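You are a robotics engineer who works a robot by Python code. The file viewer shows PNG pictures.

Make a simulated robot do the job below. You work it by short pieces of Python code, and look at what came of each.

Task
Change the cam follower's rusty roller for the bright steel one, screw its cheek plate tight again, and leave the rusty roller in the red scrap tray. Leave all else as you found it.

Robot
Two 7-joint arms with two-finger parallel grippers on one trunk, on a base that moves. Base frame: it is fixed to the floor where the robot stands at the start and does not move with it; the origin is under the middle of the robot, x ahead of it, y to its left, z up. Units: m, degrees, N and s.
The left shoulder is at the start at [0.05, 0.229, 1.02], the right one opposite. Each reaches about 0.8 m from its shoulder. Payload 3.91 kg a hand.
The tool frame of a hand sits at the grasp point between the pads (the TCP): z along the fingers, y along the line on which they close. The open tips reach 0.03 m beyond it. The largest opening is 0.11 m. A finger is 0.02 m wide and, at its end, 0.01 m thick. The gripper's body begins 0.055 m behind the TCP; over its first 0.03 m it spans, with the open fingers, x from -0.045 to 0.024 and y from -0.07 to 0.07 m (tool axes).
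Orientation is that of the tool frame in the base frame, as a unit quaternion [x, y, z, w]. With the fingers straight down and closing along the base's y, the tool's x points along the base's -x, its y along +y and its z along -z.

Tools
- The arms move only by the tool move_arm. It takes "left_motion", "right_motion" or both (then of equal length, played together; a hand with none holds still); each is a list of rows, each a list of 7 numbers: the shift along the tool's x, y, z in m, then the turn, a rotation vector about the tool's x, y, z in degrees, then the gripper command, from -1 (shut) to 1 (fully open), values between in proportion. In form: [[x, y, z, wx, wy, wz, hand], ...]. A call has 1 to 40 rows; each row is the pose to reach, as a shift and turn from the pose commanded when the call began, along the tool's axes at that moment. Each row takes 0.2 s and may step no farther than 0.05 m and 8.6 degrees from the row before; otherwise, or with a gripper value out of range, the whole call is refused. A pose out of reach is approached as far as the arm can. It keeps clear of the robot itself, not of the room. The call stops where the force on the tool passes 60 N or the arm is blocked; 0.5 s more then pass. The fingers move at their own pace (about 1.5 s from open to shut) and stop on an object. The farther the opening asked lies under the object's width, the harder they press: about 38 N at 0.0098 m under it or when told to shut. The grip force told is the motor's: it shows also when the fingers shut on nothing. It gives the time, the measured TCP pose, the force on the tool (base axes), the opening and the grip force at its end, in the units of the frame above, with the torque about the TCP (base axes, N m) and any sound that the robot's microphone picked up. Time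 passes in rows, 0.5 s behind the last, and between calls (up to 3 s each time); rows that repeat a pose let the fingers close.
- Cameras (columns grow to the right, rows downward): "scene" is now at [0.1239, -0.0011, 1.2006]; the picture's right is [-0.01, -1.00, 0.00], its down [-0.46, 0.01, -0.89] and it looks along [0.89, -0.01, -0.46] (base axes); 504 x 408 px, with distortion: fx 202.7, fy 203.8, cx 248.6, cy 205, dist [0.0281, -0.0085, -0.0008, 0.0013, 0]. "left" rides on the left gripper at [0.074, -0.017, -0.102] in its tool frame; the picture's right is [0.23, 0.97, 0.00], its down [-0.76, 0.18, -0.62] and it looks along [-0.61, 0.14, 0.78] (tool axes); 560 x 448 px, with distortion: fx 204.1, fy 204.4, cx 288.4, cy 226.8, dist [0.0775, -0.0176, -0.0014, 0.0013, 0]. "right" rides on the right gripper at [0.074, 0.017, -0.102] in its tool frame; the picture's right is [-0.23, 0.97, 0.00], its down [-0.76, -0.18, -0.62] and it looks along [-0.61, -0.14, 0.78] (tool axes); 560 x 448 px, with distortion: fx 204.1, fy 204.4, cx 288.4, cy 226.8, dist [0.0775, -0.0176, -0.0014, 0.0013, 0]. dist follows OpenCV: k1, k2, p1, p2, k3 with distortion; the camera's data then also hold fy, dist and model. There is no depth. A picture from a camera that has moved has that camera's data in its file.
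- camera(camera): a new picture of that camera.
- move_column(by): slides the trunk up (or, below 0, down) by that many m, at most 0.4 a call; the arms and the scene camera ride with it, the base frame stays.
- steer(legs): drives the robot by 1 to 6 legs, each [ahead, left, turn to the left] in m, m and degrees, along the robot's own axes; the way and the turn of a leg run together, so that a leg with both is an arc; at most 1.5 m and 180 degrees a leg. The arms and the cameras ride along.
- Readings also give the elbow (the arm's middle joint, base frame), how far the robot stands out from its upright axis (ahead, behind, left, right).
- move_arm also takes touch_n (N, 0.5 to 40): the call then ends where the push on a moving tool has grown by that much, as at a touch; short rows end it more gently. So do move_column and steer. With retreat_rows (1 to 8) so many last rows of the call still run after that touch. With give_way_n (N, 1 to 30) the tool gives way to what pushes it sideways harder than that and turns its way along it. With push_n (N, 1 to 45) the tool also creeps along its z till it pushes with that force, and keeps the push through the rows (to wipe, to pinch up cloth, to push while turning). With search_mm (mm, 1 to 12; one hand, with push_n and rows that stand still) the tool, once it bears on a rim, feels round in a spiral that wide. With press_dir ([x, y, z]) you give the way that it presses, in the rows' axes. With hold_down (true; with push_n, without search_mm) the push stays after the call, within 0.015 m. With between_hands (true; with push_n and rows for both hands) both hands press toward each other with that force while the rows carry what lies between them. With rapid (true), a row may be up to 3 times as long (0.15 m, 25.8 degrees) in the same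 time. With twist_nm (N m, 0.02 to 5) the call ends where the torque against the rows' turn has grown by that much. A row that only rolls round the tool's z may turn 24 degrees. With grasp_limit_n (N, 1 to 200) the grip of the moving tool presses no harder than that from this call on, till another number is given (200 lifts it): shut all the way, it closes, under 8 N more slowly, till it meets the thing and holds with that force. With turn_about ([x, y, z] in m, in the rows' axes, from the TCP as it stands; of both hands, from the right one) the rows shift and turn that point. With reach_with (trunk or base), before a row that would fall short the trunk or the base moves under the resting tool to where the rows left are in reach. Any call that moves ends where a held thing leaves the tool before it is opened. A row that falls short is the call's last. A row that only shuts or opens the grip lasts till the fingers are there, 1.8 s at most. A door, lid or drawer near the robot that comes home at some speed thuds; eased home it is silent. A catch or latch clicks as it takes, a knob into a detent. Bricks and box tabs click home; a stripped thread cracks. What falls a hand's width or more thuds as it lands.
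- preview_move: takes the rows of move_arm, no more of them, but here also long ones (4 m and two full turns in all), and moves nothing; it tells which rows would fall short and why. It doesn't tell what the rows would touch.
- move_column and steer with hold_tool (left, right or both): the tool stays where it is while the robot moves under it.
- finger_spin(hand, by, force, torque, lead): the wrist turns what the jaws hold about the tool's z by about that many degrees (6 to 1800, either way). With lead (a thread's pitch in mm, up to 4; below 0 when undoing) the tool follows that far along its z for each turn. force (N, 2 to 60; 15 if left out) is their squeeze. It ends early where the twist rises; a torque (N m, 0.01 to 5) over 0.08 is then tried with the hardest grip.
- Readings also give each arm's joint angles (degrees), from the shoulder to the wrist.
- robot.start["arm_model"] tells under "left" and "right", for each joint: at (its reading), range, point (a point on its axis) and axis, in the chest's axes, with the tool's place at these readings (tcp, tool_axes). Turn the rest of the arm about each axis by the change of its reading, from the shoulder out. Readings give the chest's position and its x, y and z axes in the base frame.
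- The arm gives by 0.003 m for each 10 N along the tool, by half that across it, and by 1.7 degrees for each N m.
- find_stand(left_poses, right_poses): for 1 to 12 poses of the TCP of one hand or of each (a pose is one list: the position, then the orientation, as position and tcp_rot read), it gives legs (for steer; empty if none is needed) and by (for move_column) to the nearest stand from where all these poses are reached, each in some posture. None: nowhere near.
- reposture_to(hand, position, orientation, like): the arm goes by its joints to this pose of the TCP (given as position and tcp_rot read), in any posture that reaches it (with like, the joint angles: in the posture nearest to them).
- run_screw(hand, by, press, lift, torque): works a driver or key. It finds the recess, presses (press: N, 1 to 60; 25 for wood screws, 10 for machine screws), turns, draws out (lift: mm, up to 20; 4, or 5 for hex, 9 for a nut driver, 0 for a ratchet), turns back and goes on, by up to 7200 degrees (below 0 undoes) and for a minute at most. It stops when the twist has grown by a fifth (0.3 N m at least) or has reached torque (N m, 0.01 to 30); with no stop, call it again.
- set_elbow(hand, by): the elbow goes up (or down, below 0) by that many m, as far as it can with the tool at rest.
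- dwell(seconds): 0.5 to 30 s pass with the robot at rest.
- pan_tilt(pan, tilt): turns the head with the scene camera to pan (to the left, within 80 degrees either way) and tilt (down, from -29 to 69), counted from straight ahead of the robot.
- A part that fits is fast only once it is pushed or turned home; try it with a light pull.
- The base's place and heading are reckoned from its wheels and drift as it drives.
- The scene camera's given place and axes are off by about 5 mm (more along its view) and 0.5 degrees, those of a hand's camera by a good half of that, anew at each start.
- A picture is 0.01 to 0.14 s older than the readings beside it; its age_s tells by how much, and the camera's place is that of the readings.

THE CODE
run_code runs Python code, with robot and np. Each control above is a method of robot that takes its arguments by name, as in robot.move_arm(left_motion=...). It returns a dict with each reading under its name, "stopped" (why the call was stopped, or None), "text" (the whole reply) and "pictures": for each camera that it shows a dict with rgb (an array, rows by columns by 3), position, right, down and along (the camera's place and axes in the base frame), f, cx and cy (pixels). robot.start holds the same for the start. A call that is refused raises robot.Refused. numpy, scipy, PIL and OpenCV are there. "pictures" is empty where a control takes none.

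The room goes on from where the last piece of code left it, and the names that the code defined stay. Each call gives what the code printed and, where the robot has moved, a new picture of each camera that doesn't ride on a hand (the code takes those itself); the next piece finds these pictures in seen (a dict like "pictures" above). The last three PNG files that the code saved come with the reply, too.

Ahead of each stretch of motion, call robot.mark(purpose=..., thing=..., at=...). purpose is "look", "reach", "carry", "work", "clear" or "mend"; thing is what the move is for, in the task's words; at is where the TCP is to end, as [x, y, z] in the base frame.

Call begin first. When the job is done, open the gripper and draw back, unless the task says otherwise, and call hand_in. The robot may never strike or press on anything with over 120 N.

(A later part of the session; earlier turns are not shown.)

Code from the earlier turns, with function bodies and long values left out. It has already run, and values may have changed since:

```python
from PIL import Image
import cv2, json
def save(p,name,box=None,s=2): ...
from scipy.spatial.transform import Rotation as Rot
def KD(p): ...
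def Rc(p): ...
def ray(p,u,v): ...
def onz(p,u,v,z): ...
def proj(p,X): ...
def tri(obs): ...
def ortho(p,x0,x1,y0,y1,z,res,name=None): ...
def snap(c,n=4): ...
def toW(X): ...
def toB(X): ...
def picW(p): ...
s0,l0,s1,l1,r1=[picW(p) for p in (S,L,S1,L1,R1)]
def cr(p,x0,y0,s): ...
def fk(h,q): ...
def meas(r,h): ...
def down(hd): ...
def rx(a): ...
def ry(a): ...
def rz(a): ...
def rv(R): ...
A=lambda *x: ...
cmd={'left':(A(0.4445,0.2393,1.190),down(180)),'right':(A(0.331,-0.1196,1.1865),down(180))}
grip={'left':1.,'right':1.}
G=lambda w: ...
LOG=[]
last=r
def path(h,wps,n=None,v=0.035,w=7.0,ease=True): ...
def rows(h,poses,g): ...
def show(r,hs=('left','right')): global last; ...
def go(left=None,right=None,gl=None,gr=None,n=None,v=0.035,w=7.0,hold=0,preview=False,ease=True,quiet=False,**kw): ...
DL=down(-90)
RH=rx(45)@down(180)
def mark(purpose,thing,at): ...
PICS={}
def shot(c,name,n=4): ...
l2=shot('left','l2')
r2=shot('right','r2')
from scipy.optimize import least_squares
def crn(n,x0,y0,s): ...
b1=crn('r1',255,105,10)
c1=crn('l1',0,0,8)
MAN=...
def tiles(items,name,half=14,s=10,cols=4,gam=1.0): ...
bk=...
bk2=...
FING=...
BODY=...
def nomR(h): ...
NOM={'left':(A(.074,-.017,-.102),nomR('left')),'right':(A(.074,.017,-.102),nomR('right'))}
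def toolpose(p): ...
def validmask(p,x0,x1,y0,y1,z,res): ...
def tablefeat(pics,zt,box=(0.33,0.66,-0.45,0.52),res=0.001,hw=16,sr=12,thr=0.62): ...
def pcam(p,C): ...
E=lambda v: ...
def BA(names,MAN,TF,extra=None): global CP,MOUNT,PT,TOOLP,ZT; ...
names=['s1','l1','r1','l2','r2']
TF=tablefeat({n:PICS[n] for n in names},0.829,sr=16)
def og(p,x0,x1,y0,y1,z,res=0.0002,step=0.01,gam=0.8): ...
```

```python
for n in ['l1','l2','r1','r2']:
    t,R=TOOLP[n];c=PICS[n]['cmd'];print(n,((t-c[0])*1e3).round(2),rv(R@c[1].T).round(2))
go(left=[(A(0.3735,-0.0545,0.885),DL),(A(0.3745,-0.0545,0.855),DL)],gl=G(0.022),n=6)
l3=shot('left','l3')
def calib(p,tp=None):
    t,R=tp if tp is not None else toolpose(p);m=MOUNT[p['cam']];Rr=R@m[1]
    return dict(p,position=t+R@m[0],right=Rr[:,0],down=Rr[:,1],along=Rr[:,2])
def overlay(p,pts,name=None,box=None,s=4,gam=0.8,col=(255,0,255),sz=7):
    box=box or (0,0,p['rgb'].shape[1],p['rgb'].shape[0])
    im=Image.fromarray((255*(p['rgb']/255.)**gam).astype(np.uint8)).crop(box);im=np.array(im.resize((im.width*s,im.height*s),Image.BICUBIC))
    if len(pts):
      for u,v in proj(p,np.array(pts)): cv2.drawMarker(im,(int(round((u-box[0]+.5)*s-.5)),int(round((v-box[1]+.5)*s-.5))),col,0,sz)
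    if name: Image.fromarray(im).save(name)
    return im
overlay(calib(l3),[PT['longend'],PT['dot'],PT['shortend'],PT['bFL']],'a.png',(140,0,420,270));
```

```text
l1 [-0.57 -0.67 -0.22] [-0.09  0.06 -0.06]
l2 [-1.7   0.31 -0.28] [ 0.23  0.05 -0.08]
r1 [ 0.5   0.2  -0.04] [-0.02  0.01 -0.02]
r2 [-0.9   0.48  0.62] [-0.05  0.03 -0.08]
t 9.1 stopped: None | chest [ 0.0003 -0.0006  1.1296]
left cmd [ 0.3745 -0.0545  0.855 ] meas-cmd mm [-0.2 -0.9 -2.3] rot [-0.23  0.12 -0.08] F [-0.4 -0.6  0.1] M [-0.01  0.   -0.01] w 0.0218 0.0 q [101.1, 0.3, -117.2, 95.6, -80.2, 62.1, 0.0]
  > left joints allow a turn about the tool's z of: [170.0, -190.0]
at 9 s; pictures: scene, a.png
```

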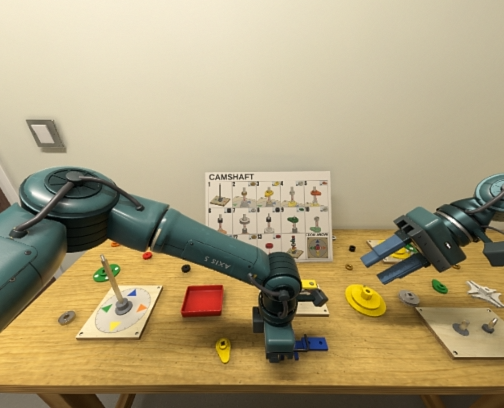

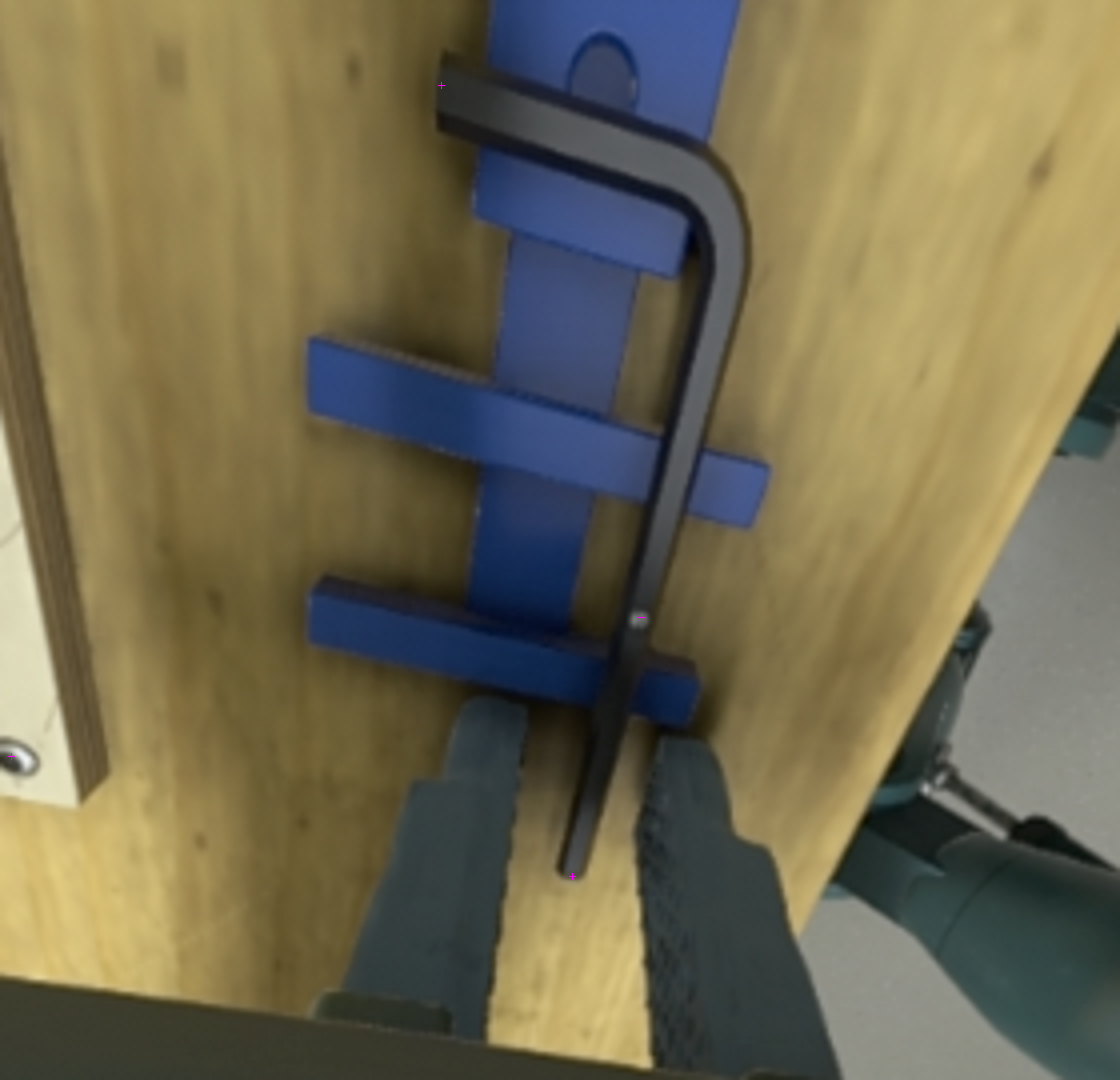

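```python
def setgrip(h,g,n=1,**kw):
    r=robot.move_arm(**{h+'_motion':[[0,0,0,0,0,0,g]]*n},**kw);grip[h]=g;LOG.append((dict(cmd),r));show(r,[h]);return r
setgrip('left',-1,grasp_limit_n=20)
l4=shot('left','l4');r4=shot('right','r4')
overlay(calib(l4),[PT['longend'],PT['dot'],PT['shortend'],PT['bFL']],'a.png',(140,0,420,270));
overlay(calib(r4),[PT['longend'],PT['dot'],PT['shortend'],PT['bFL']],'b.png',(200,30,380,160),6);
```

```text
t 10.0 stopped: None | chest [ 0.0002 -0.0006  1.1296]
left cmd [ 0.3745 -0.0545  0.855 ] meas-cmd mm [-0.3 -0.8 -2.4] rot [-0.23  0.12 -0.08] F [ 0.4 -0.6 -0.3] M [ 0.01  0.01 -0.02] w 0.0046 23.0 q [101.1, 0.3, -117.3, 95.6, -80.2, 62.1, 0.0]
  > left joints allow a turn about the tool's z of: [170.0, -190.0]
at 10 s; pictures: scene, a.png, b.png
```

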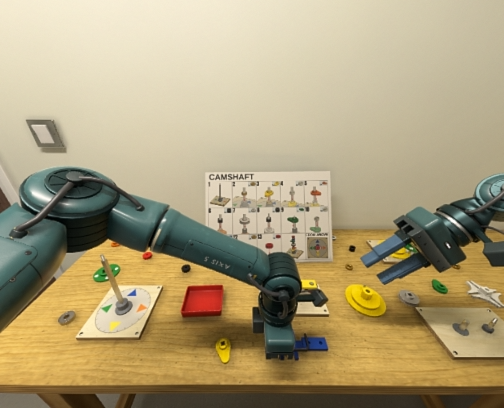

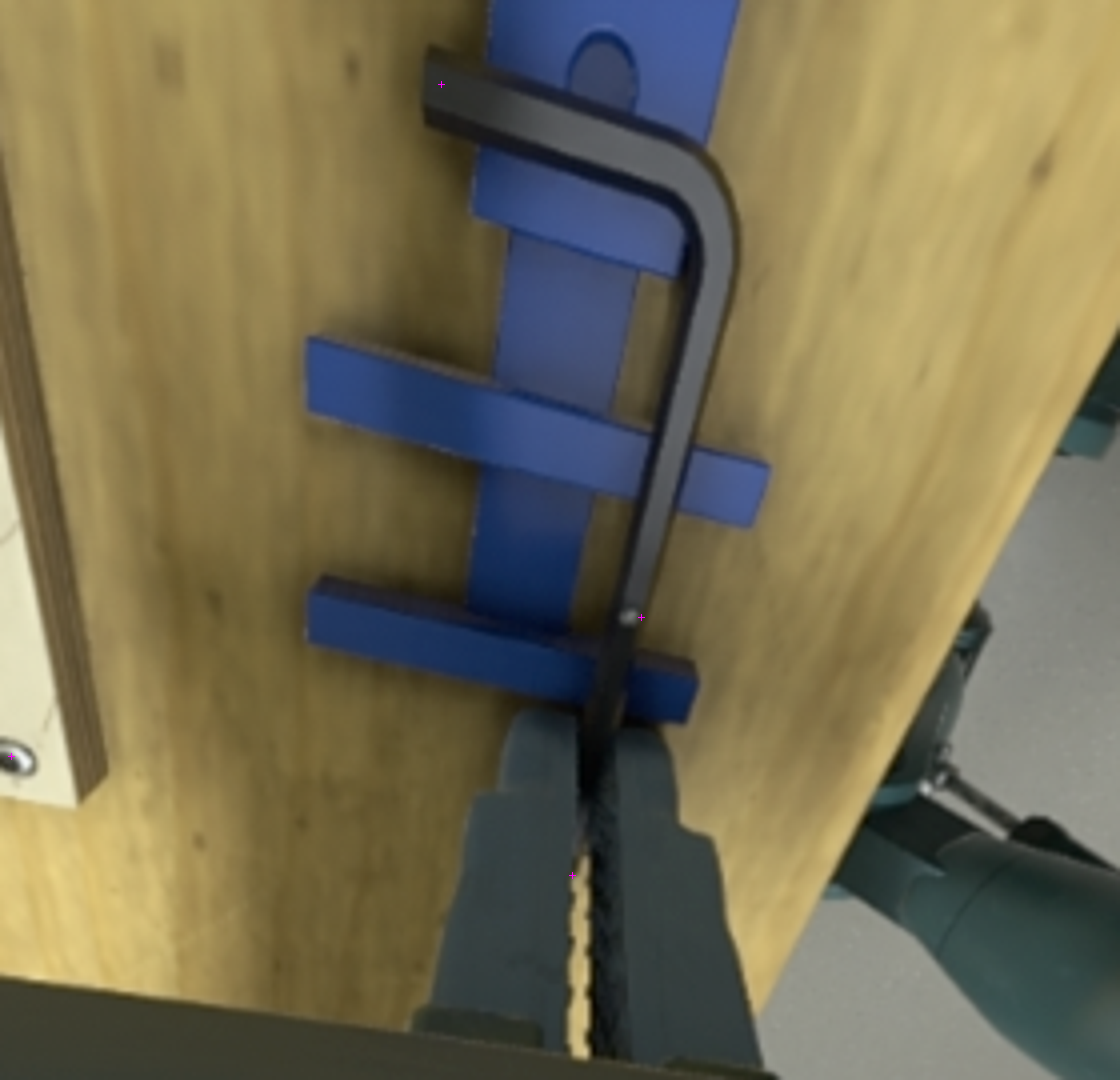

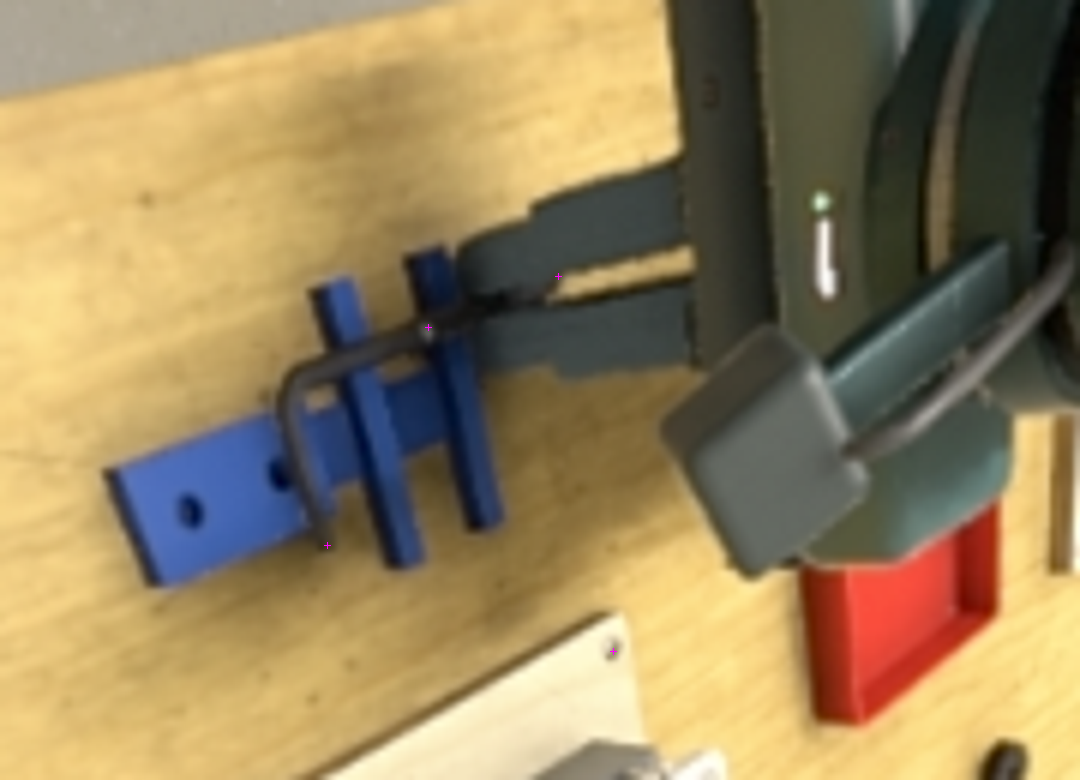

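```python
RLh=rx(-45)@DL
CL=A(0.076,0,0.0207)
corner=cmd['right'][0]+RH@A(0,0,0.057)
pLh=corner-RLh@CL;print(pLh)
mark('carry','hex key',pLh)
go(left=[(A(0.3745,-0.0545,0.885),DL),(A(0.395,-0.095,0.93),rx(-20)@DL),(pLh,RLh)],n=11)
l5=shot('left','l5');r5=shot('right','r5')
def keyptsL(t,R): return [t+R@x for x in (CL,CL+A(0,-0.0326,0),CL+A(-0.092,0,0),CL+A(-0.0446,0,-0.0025),CL+A(-0.02,0,0))]
kp=keyptsL(*toolpose(l5))
overlay(calib(l5),kp,'a.png',(140,0,420,270));
overlay(calib(r5),kp,'b.png',(200,90,380,270),6);
```

```text
[ 0.42   -0.1513  0.9506]
t 13.2 stopped: None | chest [-0.0002 -0.      1.1289]
left cmd [ 0.42   -0.1513  0.9506] meas-cmd mm [ 0.5  2.4 -0.5] rot [0.03 0.12 0.18] F [ 0.7 -0.6  0.1] M [-0.01  0.   -0.02] w 0.0046 23.1 q [91.8, 12.1, -100.2, 94.1, -78.8, 35.9, -13.9]
  > left joints allow a turn about the tool's z of: [160.0, -290.0]
at 13 s; pictures: scene, a.png, b.png
```

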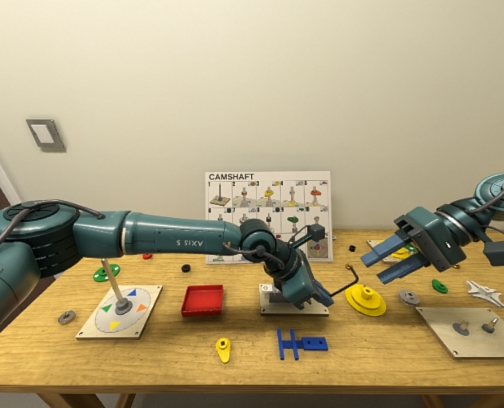

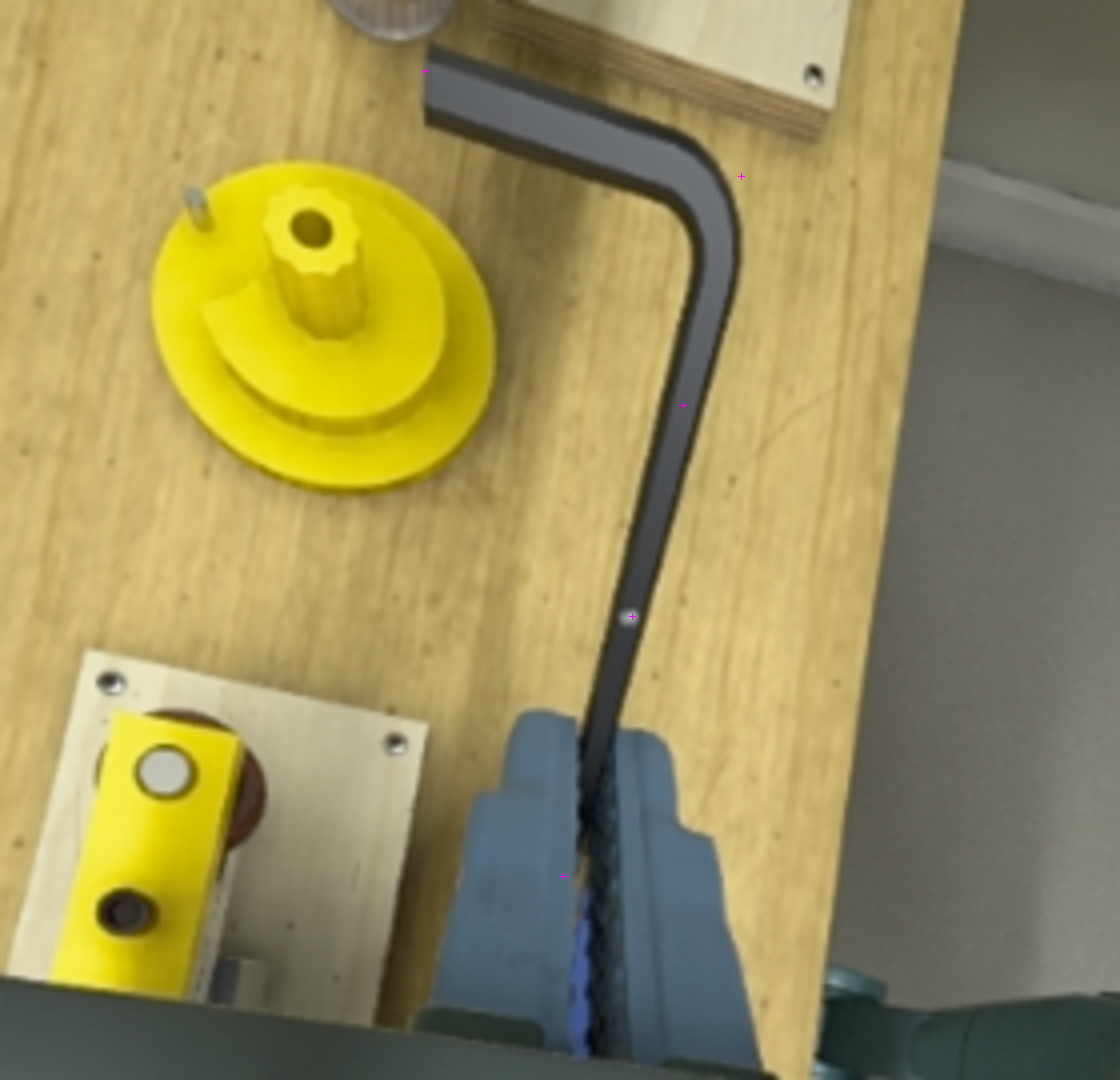

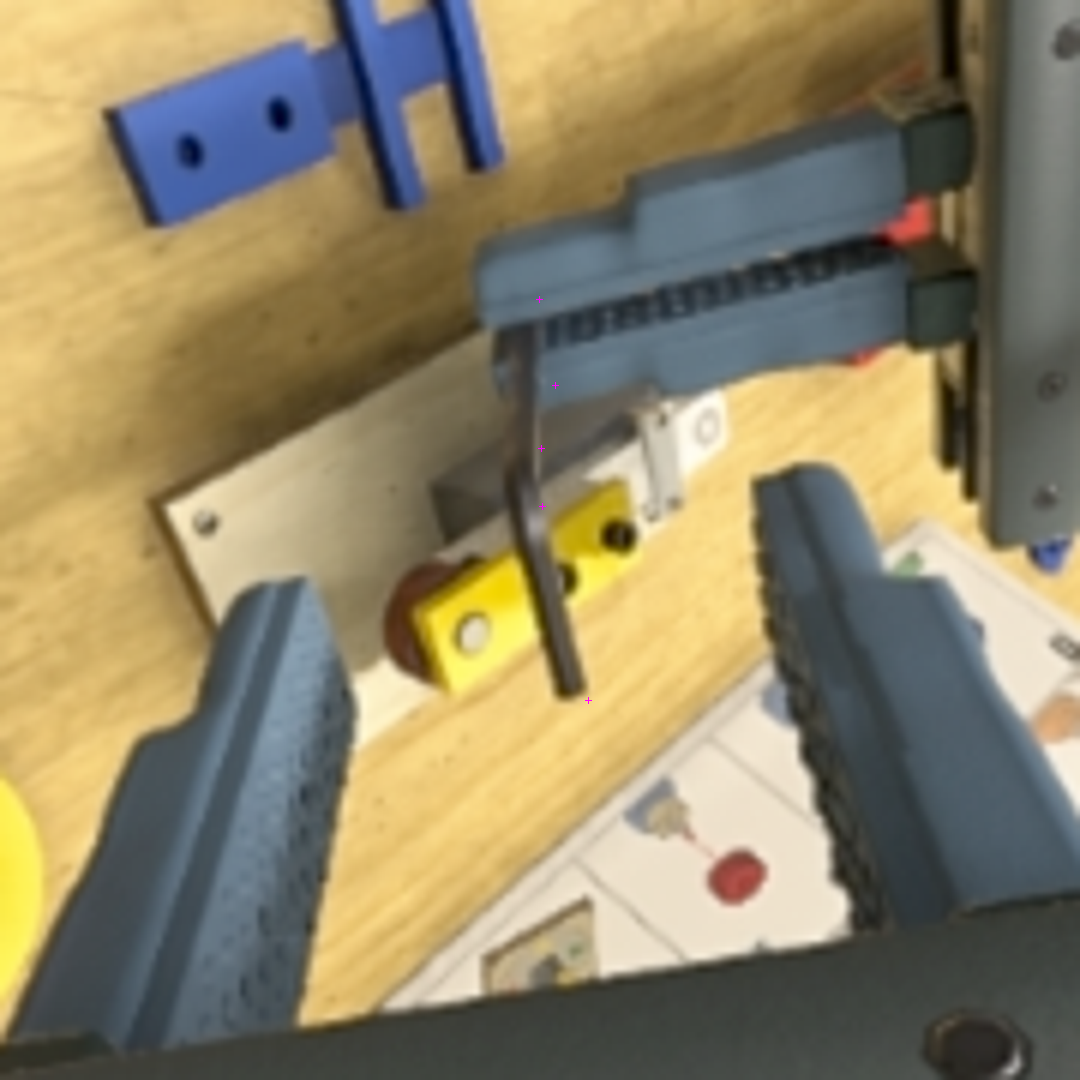

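```python
f5=crn('l5',140,0,4);f3=crn('l3',140,0,4);g5=crn('r2',200,90,6)
MAN['pin'].append(f5(165,771));MAN['sc2'].append(f5(124,914));MAN['bFR'].append(f5(396,743))
MAN['bBR']=[f5(110,682),b1(234,992),c1(313,770)]
MAN['dot'].append(f3(639,620));MAN['longend'].append(f3(572,880));MAN['shortend'].append(f3(438,92));MAN['bFL'].append(f3(14,758))
names=['s1','l1','r1','l2','r2','l3','l5']
TF=tablefeat({n:(CP[n] if n in CP else calib(PICS[n])) for n in names},ZT,sr=6,thr=0.7);print(len(TF))
BA(names,MAN,TF)
def keyline(p,a,b,ts,hw=0.0055):
    # centre of the dark band across the segment a-b
    out=[];g=p['rgb'].astype(np.float32).max(2)
    for t in ts:
        X=a+(b-a)*t;c=proj(p,X)[0];d=proj(p,X+(b-a)*1e-3)[0]-c;d/=np.linalg.norm(d);nn=A(-d[1],d[0])
        o=np.cross(b-a,X-p['position']);o/=np.linalg.norm(o);W_=abs((proj(p,X+o*hw)[0]-c)@nn)
        s=np.linspace(-W_,W_,81);q=(c+s[:,None]*nn).astype(np.float32)
        pr=cv2.remap(g,q[None,:,0],q[None,:,1],cv2.INTER_LINEAR)[0];gr=np.gradient(pr)
        i0=gr[:40].argmin();i1=40+gr[40:].argmax()
        out.append((*(c+nn*(s[i0]+s[i1])/2),(s[i1]-s[i0])/W_*hw*1e3))
    return np.array(out)
def fitkey(t0,R0,obs,prior=(5,5,5,5,5,5)):
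    # key frame: origin corner, z toward long tip, -x toward short tip
    def rs(x):
        t=t0+R0@x[:3]*1e-3;R=R0@E(x[3:]);out=[x/A(*prior)]
        for p,kind,u,v in obs:
            if kind in('long','short'):
                o,d=ray(p,u,v);ax=R[:,2] if kind=='long' else R[:,0];n=np.cross(d,ax);n/=np.linalg.norm(n);out.append([(t-o)@n/0.00025])
            else:
                X=t+R@dict(se=A(-.0326,0,0),le=A(0,0,.092),dot=A(0,.0025,.0446))[kind];out.append((proj(p,X)[0]-(u,v))/0.5)
        return np.concatenate(out)
    s=least_squares(rs,np.zeros(6));x=s.x;print('key d',x.round(2),'sd',np.sqrt(np.diag(np.linalg.inv(s.jac.T@s.jac))).round(2),'res',s.fun[6:].round(1))
    return t0+R0@x[:3]*1e-3,R0@E(x[3:])
cl=CP['l5'];crr=CP['r2']
obs=[(cl,'se',*f5(426,85)[1:]),(cl,'dot',*f5(629,617)[1:]),(crr,'se',*g5(569,692)[1:]),(crr,'long',*g5(523,360)[1:]),(crr,'long',*g5(523,440)[1:]),(crr,'short',*g5(552,620)[1:]),(crr,'short',*g5(535,550)[1:])]
kp=keyptsL(*TOOLP['l5'])
k1=keyline(cl,kp[0],kp[2],[.2,.3,.4,.55,.62]);k2=keyline(cl,kp[0],kp[1],[.5,.7,.9]);print(k1,k2)
obs+=[(cl,'long',u,v) for u,v,_ in k1]+[(cl,'short',u,v) for u,v,_ in k2]
tK,RK=fitkey(corner,RH,obs)
for n in ['r2','l5']:
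    t,R=TOOLP[n];print(n,'corner in tool',R.T@(tK-t),'axes',R.T@RK[:,2],R.T@RK[:,0])
```

```text
164
mount [-5.07  2.55  4.97 -0.3   0.02  0.15 -3.62 -1.86 -0.23  0.02 -0.37 -0.14] 
 sd [0.29 0.18 0.54 0.05 0.09 0.07 0.3  0.19 0.55 0.06 0.08 0.07] 
geom [-0.54  0.88 -0.87 -0.88 -4.14  0.14  0.45 -9.58] [0.08 0.14 0.49 0.37 0.35 0.2  0.55 0.65]
{'fing': (14, 0.21), 'body': (8, 0.09), 's1': (139, 0.03), 'l1': (121, 0.03), 'r1': (116, 0.03), 'l2': (22, 0.03), 'r2': (80, 0.03), 'l3': (4, 0.05), 'l5': (28, 0.03)}
s1 [ 9.36 -1.41 -6.59 -0.15  0.5   0.45]
l1 [-0.38  0.1  -0.32 -0.05  0.06 -0.06]
r1 [ 0.23  0.29  0.32 -0.01 -0.02 -0.06]
l2 [-0.2  -0.37  0.13  0.03 -0.01 -0.04]
r2 [ 0.29 -0.04  0.52 -0.1  -0.02  0.11]
l3 [ 0.33 -0.52 -0.19 -0.   -0.03 -0.05]
l5 [-0.36  0.56 -0.39  0.07  0.05 -0.05]
longend [ 0.3736 -0.0396  0.8343] [0.4 0.5 0.9] [0.6, 0.1, 0.1, 0.6, 0.3]
dot [ 0.3737 -0.0863  0.8348] [0.3 0.4 0.9] [0.1, 0.1, 0.1, 0.0]
shortend [ 0.4065 -0.1309  0.8323] [0.4 0.3 0.9] [0.3, 0.1, 0.6, 0.2, 0.5, 0.1]
hole2 [ 0.3907 -0.1616  0.8294] [0.5 0.5 1.1] [0.2, 0.2, 0.1]
sc1 [ 0.5013 -0.1109  0.8903] [0.5 0.4 0.7] [0.0, 0.2, 0.1, 0.1, 0.2]
sc2 [ 0.5005 -0.1345  0.8903] [0.4 0.4 0.8] [0.3, 0.0, 0.3, 0.3, 0.4]
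pin [ 0.5004 -0.1646  0.8858] [0.4 0.4 0.8] [0.2, 0.5, 0.1, 0.4, 0.3]
bFL [ 0.4637 -0.0417  0.8323] [0.4 0.4 0.7] [0.1, 0.0, 0.0, 0.3, 0.2, 0.2]
bFR [ 0.4631 -0.1955  0.8324] [0.4 0.4 0.8] [0.3, 0.2, 0.1, 0.1, 0.1]
piv [ 0.5007 -0.0478  0.8684] [0.5 0.4 0.7] [0.2, 0.2, 0.1, 0.1, 0.2]
bBR [ 0.5376 -0.1959  0.8321] [0.6 0.7 1.2] [0.1, 0.3, 0.7]
[[310.9185  96.6567   5.5   ]
 [305.5006 118.207    5.5   ]
 [300.584  137.2257   5.6375]
 [294.1145 161.9767   5.3625]
 [291.746  172.3356   5.6375]] [[285.6608  34.0582   6.05  ]
 [269.7129  28.9445   5.9125]
 [253.5634  22.9398   5.9125]]
key d [ 0.51 -1.66  2.54  0.17  0.22  0.34] sd [0.16 0.27 0.13 0.42 0.24 0.9 ] res [ 1.1  0.4  0.3 -1.6  0.2 -0.3  0.4  0.1  0.2  0.2  0.7  0.6  0.3 -0.3  0.2  0.2 -0.   0.6]
r2 corner in tool [-0.0001 -0.0024  0.0597] axes [ 0.0044 -0.0021  1.    ] [ 1.      0.0049 -0.0044]
l5 corner in tool [ 0.0753 -0.0001  0.023 ] axes [-1.      0.0021  0.0046] [ 0.0021  1.     -0.0048]
at 13 s; pictures: none, as the robot has not moved
```

```python
def rel(h,d=(0,0,0),w=(0,0,0)): return cmd[h][0]+cmd[h][1]@A(*d),cmd[h][1]@E(A(*w))
tg=rel('right',(-0.0001,-0.0024,0.068),(0.1,0.2,0))
mark('reach','hex key',tg[0])
go(right=[tg],gr=G(0.02),n=4)
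setgrip('right',-1,grasp_limit_n=200)
show(last,['left'])
HO=dict(cmd)
l6=shot('left','l6');r6=shot('right','r6')
t,R=toolpose(r6);kp=[t+R@A(0,0,z) for z in (-0.008,0.03,0.05,0.084)]+[t+R@A(-.0326,0,-.008)]
overlay(calib(l6),kp,'a.png',(140,0,420,270));
overlay(calib(r6),kp,'b.png',(200,90,380,270),6);
```

```text
t 14.5 stopped: None | chest [-0.0002 -0.      1.1289]
right cmd [ 0.4201 -0.2136  0.9802] meas-cmd mm [-0.1 -1.8  0.8] rot [0.06 0.02 0.11] F [-0.3  0.2 -0.2] M [ 0.03 -0.01  0.  ] w 0.0205 0.1 q [78.1, 70.5, -78.4, 108.3, -55.4, 66.1, -150.8]
  > right joints allow a turn about the tool's z of: [330.0, -20.0]
t 15.2 stopped: None | chest [-0.0002 -0.      1.1289]
right cmd [ 0.4201 -0.2136  0.9802] meas-cmd mm [-0.2 -1.5  1. ] rot [ 0.3  -0.12  0.07] F [0.  0.4 1.2] M [ 0.11 -0.    0.  ] w 0.0046 38.3 q [78.1, 70.6, -78.3, 108.3, -55.3, 66.1, -150.9]
  > right joints allow a turn about the tool's z of: [330.0, -20.0]
t 15.2 stopped: None | chest [-0.0002 -0.      1.1289]
left cmd [ 0.42   -0.1513  0.9506] meas-cmd mm [-1.   2.  -1.6] rot [0.06 0.09 0.1 ] F [-0.4 -0.5 -0.2] M [-0.06 -0.   -0.02] w 0.0046 22.8 q [91.7, 12.0, -100.2, 94.1, -78.9, 35.8, -13.9]
  > right joints allow a turn about the tool's z of: [330.0, -20.0]
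at 15 s; pictures: scene, a.png, b.png
```

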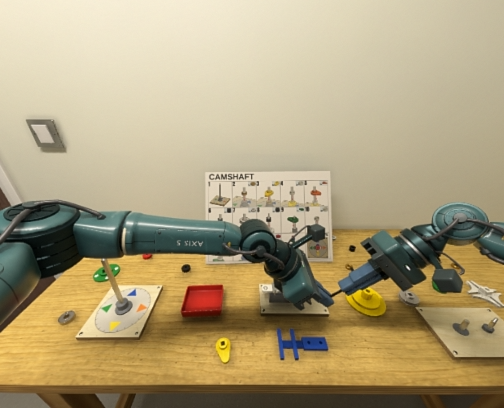

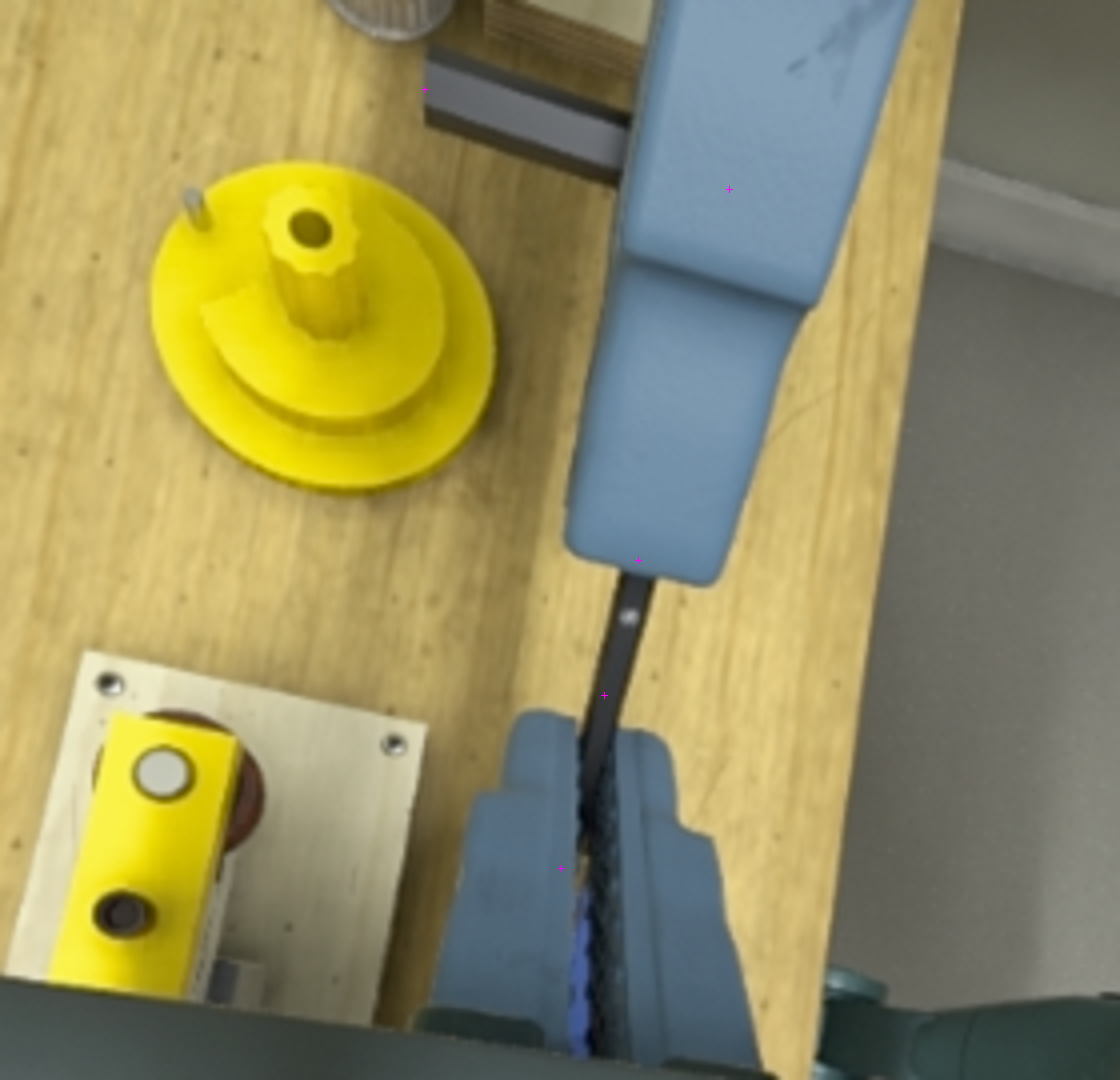

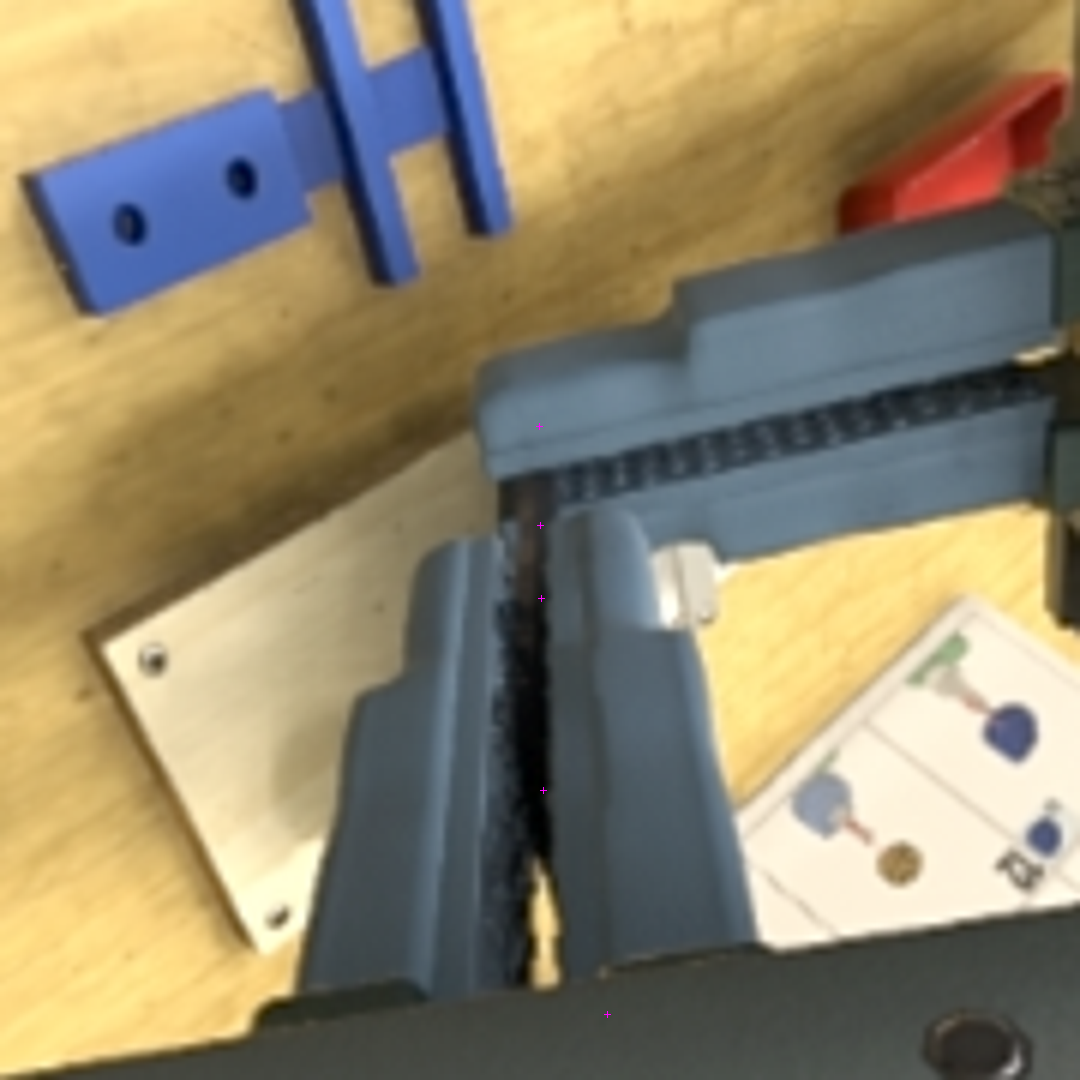

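```python
def go2(left,right,n,span={},gl=None,gr=None,preview=False,v=0.035,w=7.0,**kw):
    args={};ends={}
    for h,x,g in (('left',left,gl),('right',right,gr)):
        a,b=span.get(h,(0,n));ps=path(h,x,b-a,v,w);ps=[cmd[h]]*a+ps+[ps[-1]]*(n-b);ends[h]=ps[-1]
        args[h+'_motion']=rows(h,ps,grip[h] if g is None else g)
    if preview: print(robot.preview_move(**args)['text']);return
    r=robot.move_arm(**args,**kw)
    for h,g in (('left',gl),('right',gr)):
        cmd[h]=meas(r,h) if r['stopped'] else ends[h]
        if g is not None: grip[h]=float(np.ravel(g)[-1])
    LOG.append((dict(cmd),r));show(r);return r
SC1=A(0.5008,-0.1107,0.8903);SC2=A(0.5006,-0.1346,0.8903);PIN=A(0.5004,-0.1646,0.8858)
LW=(A(0.46,0.025,0.935),rx(-58)@DL)
mvl=[rel('left',(-0.012,0,-0.04)),(A(0.44,-0.03,0.965),rx(-52)@DL),LW]
mvr=[(A(0.46,-0.18,1.0),rx(20)@down(110)),(A(0.497,-0.138,0.998),rx(2)@down(45)),(SC2+A(0,0,0.084+0.009),down(30))]
go2(mvl,mvr,32,dict(left=(0,10),right=(4,32)),preview=True)
mark('clear','hex key',LW[0])
setgrip('left',G(0.03))
mark('carry','hex key',mvr[-1][0])
go2(mvl,mvr,32,dict(left=(0,10),right=(4,32)))
l7=shot('left','l7');r7=shot('right','r7')
t,R=toolpose(r7);kp=[t+R@A(0,0,z) for z in (0.03,0.05,0.084)]+[SC1,SC2,PIN]
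overlay(calib(l7),kp,'a.png',(200,0,380,180),6);
overlay(calib(r7),kp,'b.png',(230,100,350,220),9);
```

```text
every row is in reach
t 16.0 stopped: None | chest [-0.0002 -0.      1.1289]
left cmd [ 0.42   -0.1513  0.9506] meas-cmd mm [-1.   1.9 -1.6] rot [0.08 0.24 0.03] F [-0.1 -0.2 -0.6] M [-0.    0.02  0.  ] w 0.0296 0.1 q [91.7, 12.0, -100.2, 94.1, -78.9, 35.8, -13.9]
  > left joints allow a turn about the tool's z of: [160.0, -290.0]
t 22.8 stopped: None | chest [-0.0001  0.0008  1.1302]
left cmd [0.46  0.025 0.935] meas-cmd mm [-2.1 -1.  -1.4] rot [ 0.06 -0.08 -0.2 ] F [-0.1  0.  -0.2] M [-0.01  0.   -0.02] w 0.0296 0.1 q [74.0, 43.1, -86.3, 100.5, -58.5, 40.6, -55.3]
right cmd [ 0.5006 -0.1346  0.9833] meas-cmd mm [ 0.4 -0.3 -0.1] rot [-0.13  0.1   0.27] F [0.1 0.3 0.5] M [ 0.02 -0.02  0.01] w 0.0046 37.8 q [103.8, 31.2, -102.0, 89.3, -78.0, 85.7, 26.1]
  > left joints allow a turn about the tool's z of: [120.0, -290.0]
  > right joints allow a turn about the tool's z of: [150.0, -200.0]
at 23 s; pictures: scene, a.png, b.png
```

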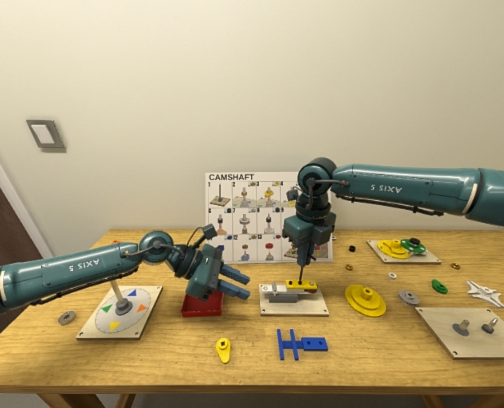

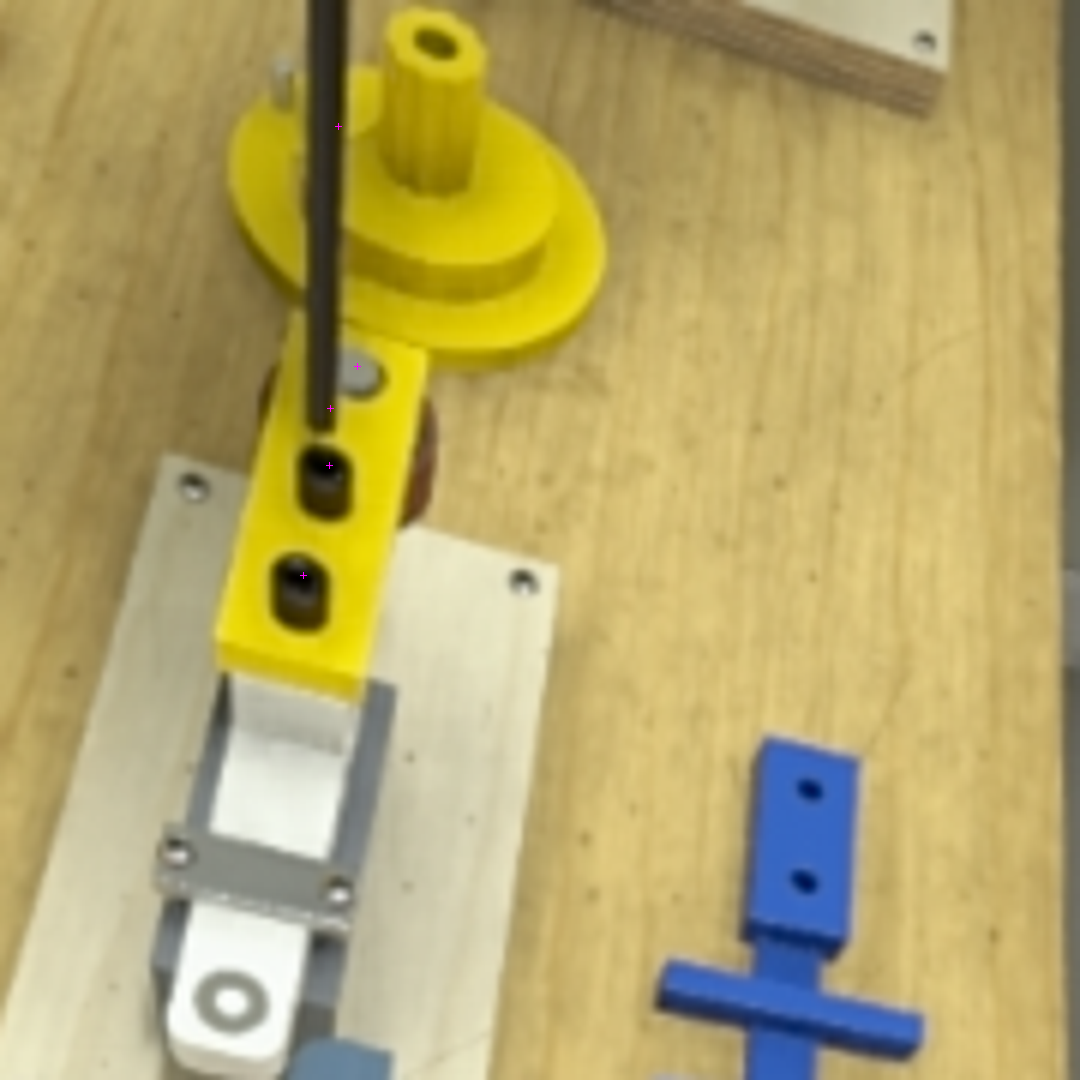

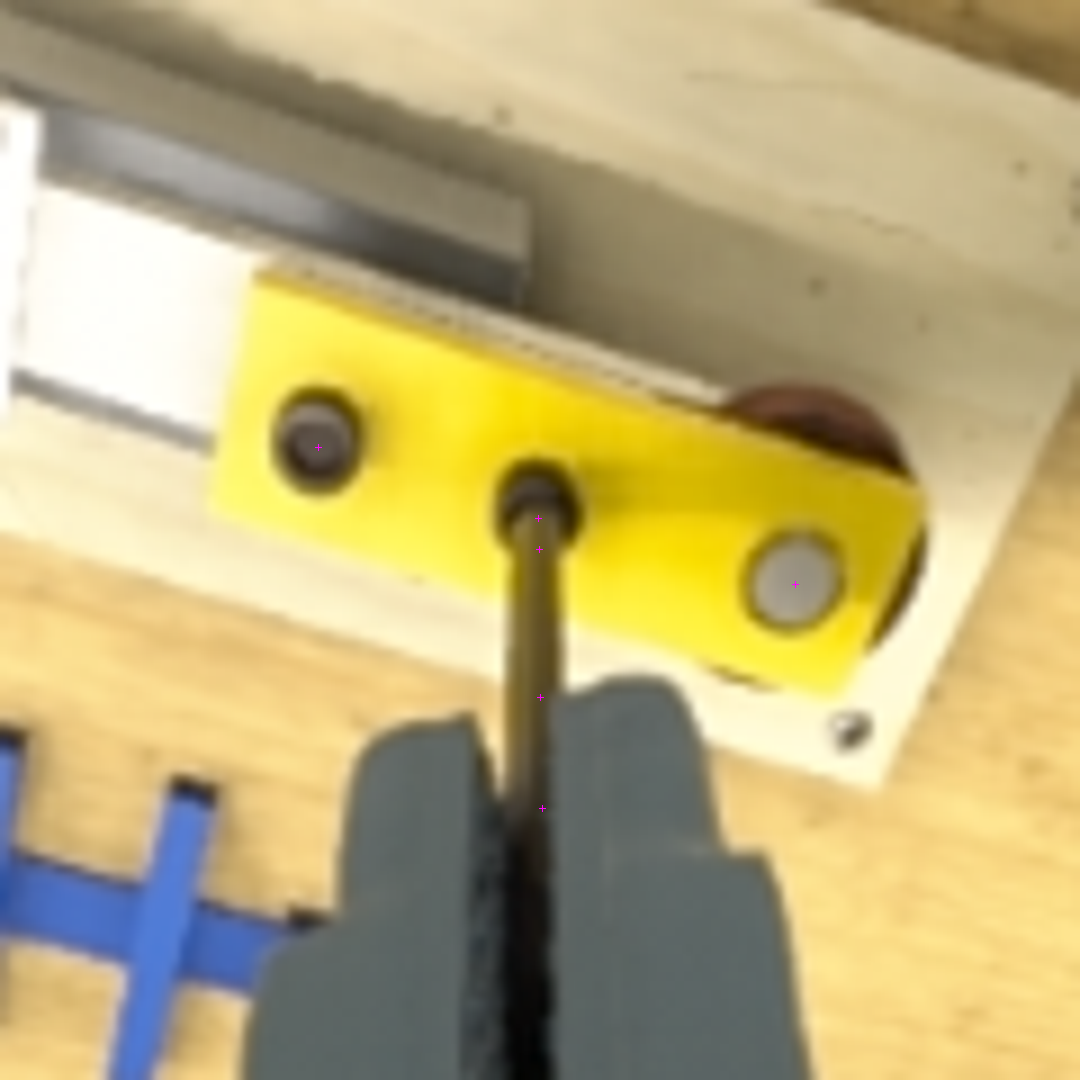

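```python
mark('work','cheek plate screw',cmd['right'][0]-A(0,0,0.01))
HOV2=cmd['right']
r=robot.run_screw(hand='right',by=-2520,press=10,lift=5)
show(r,['right'])
l8=shot('left','l8');r8=shot('right','r8')
t,R=meas(r,'right');r8['cmd']=None;kp=[t+R@A(0,0,z) for z in (0.03,0.05,0.084)]+[SC1,SC2,PIN];print('tip',kp[2])
overlay(calib(l8),kp,'a.png',(210,30,310,130),10);
overlay(calib(r8),kp,'b.png',(230,100,350,220),8);
```

```text
t 85.1 stopped: None | chest [0.     0.0007 1.1304]
right cmd [ 0.5006 -0.1346  0.9833] meas-cmd mm [-0.6 -0.5 -0.2] rot [ -0.69  -0.54 142.1 ] F [ 0.9  0.3 -0.8] M [-0.02 -0.   -0.02] w 0.0046 37.9 q [91.8, 32.3, -85.0, 90.0, -88.9, 95.5, -114.3]
  > turned: -860.0
tip [ 0.501  -0.1348  0.8991]
at 85 s; pictures: scene, a.png, b.png
```

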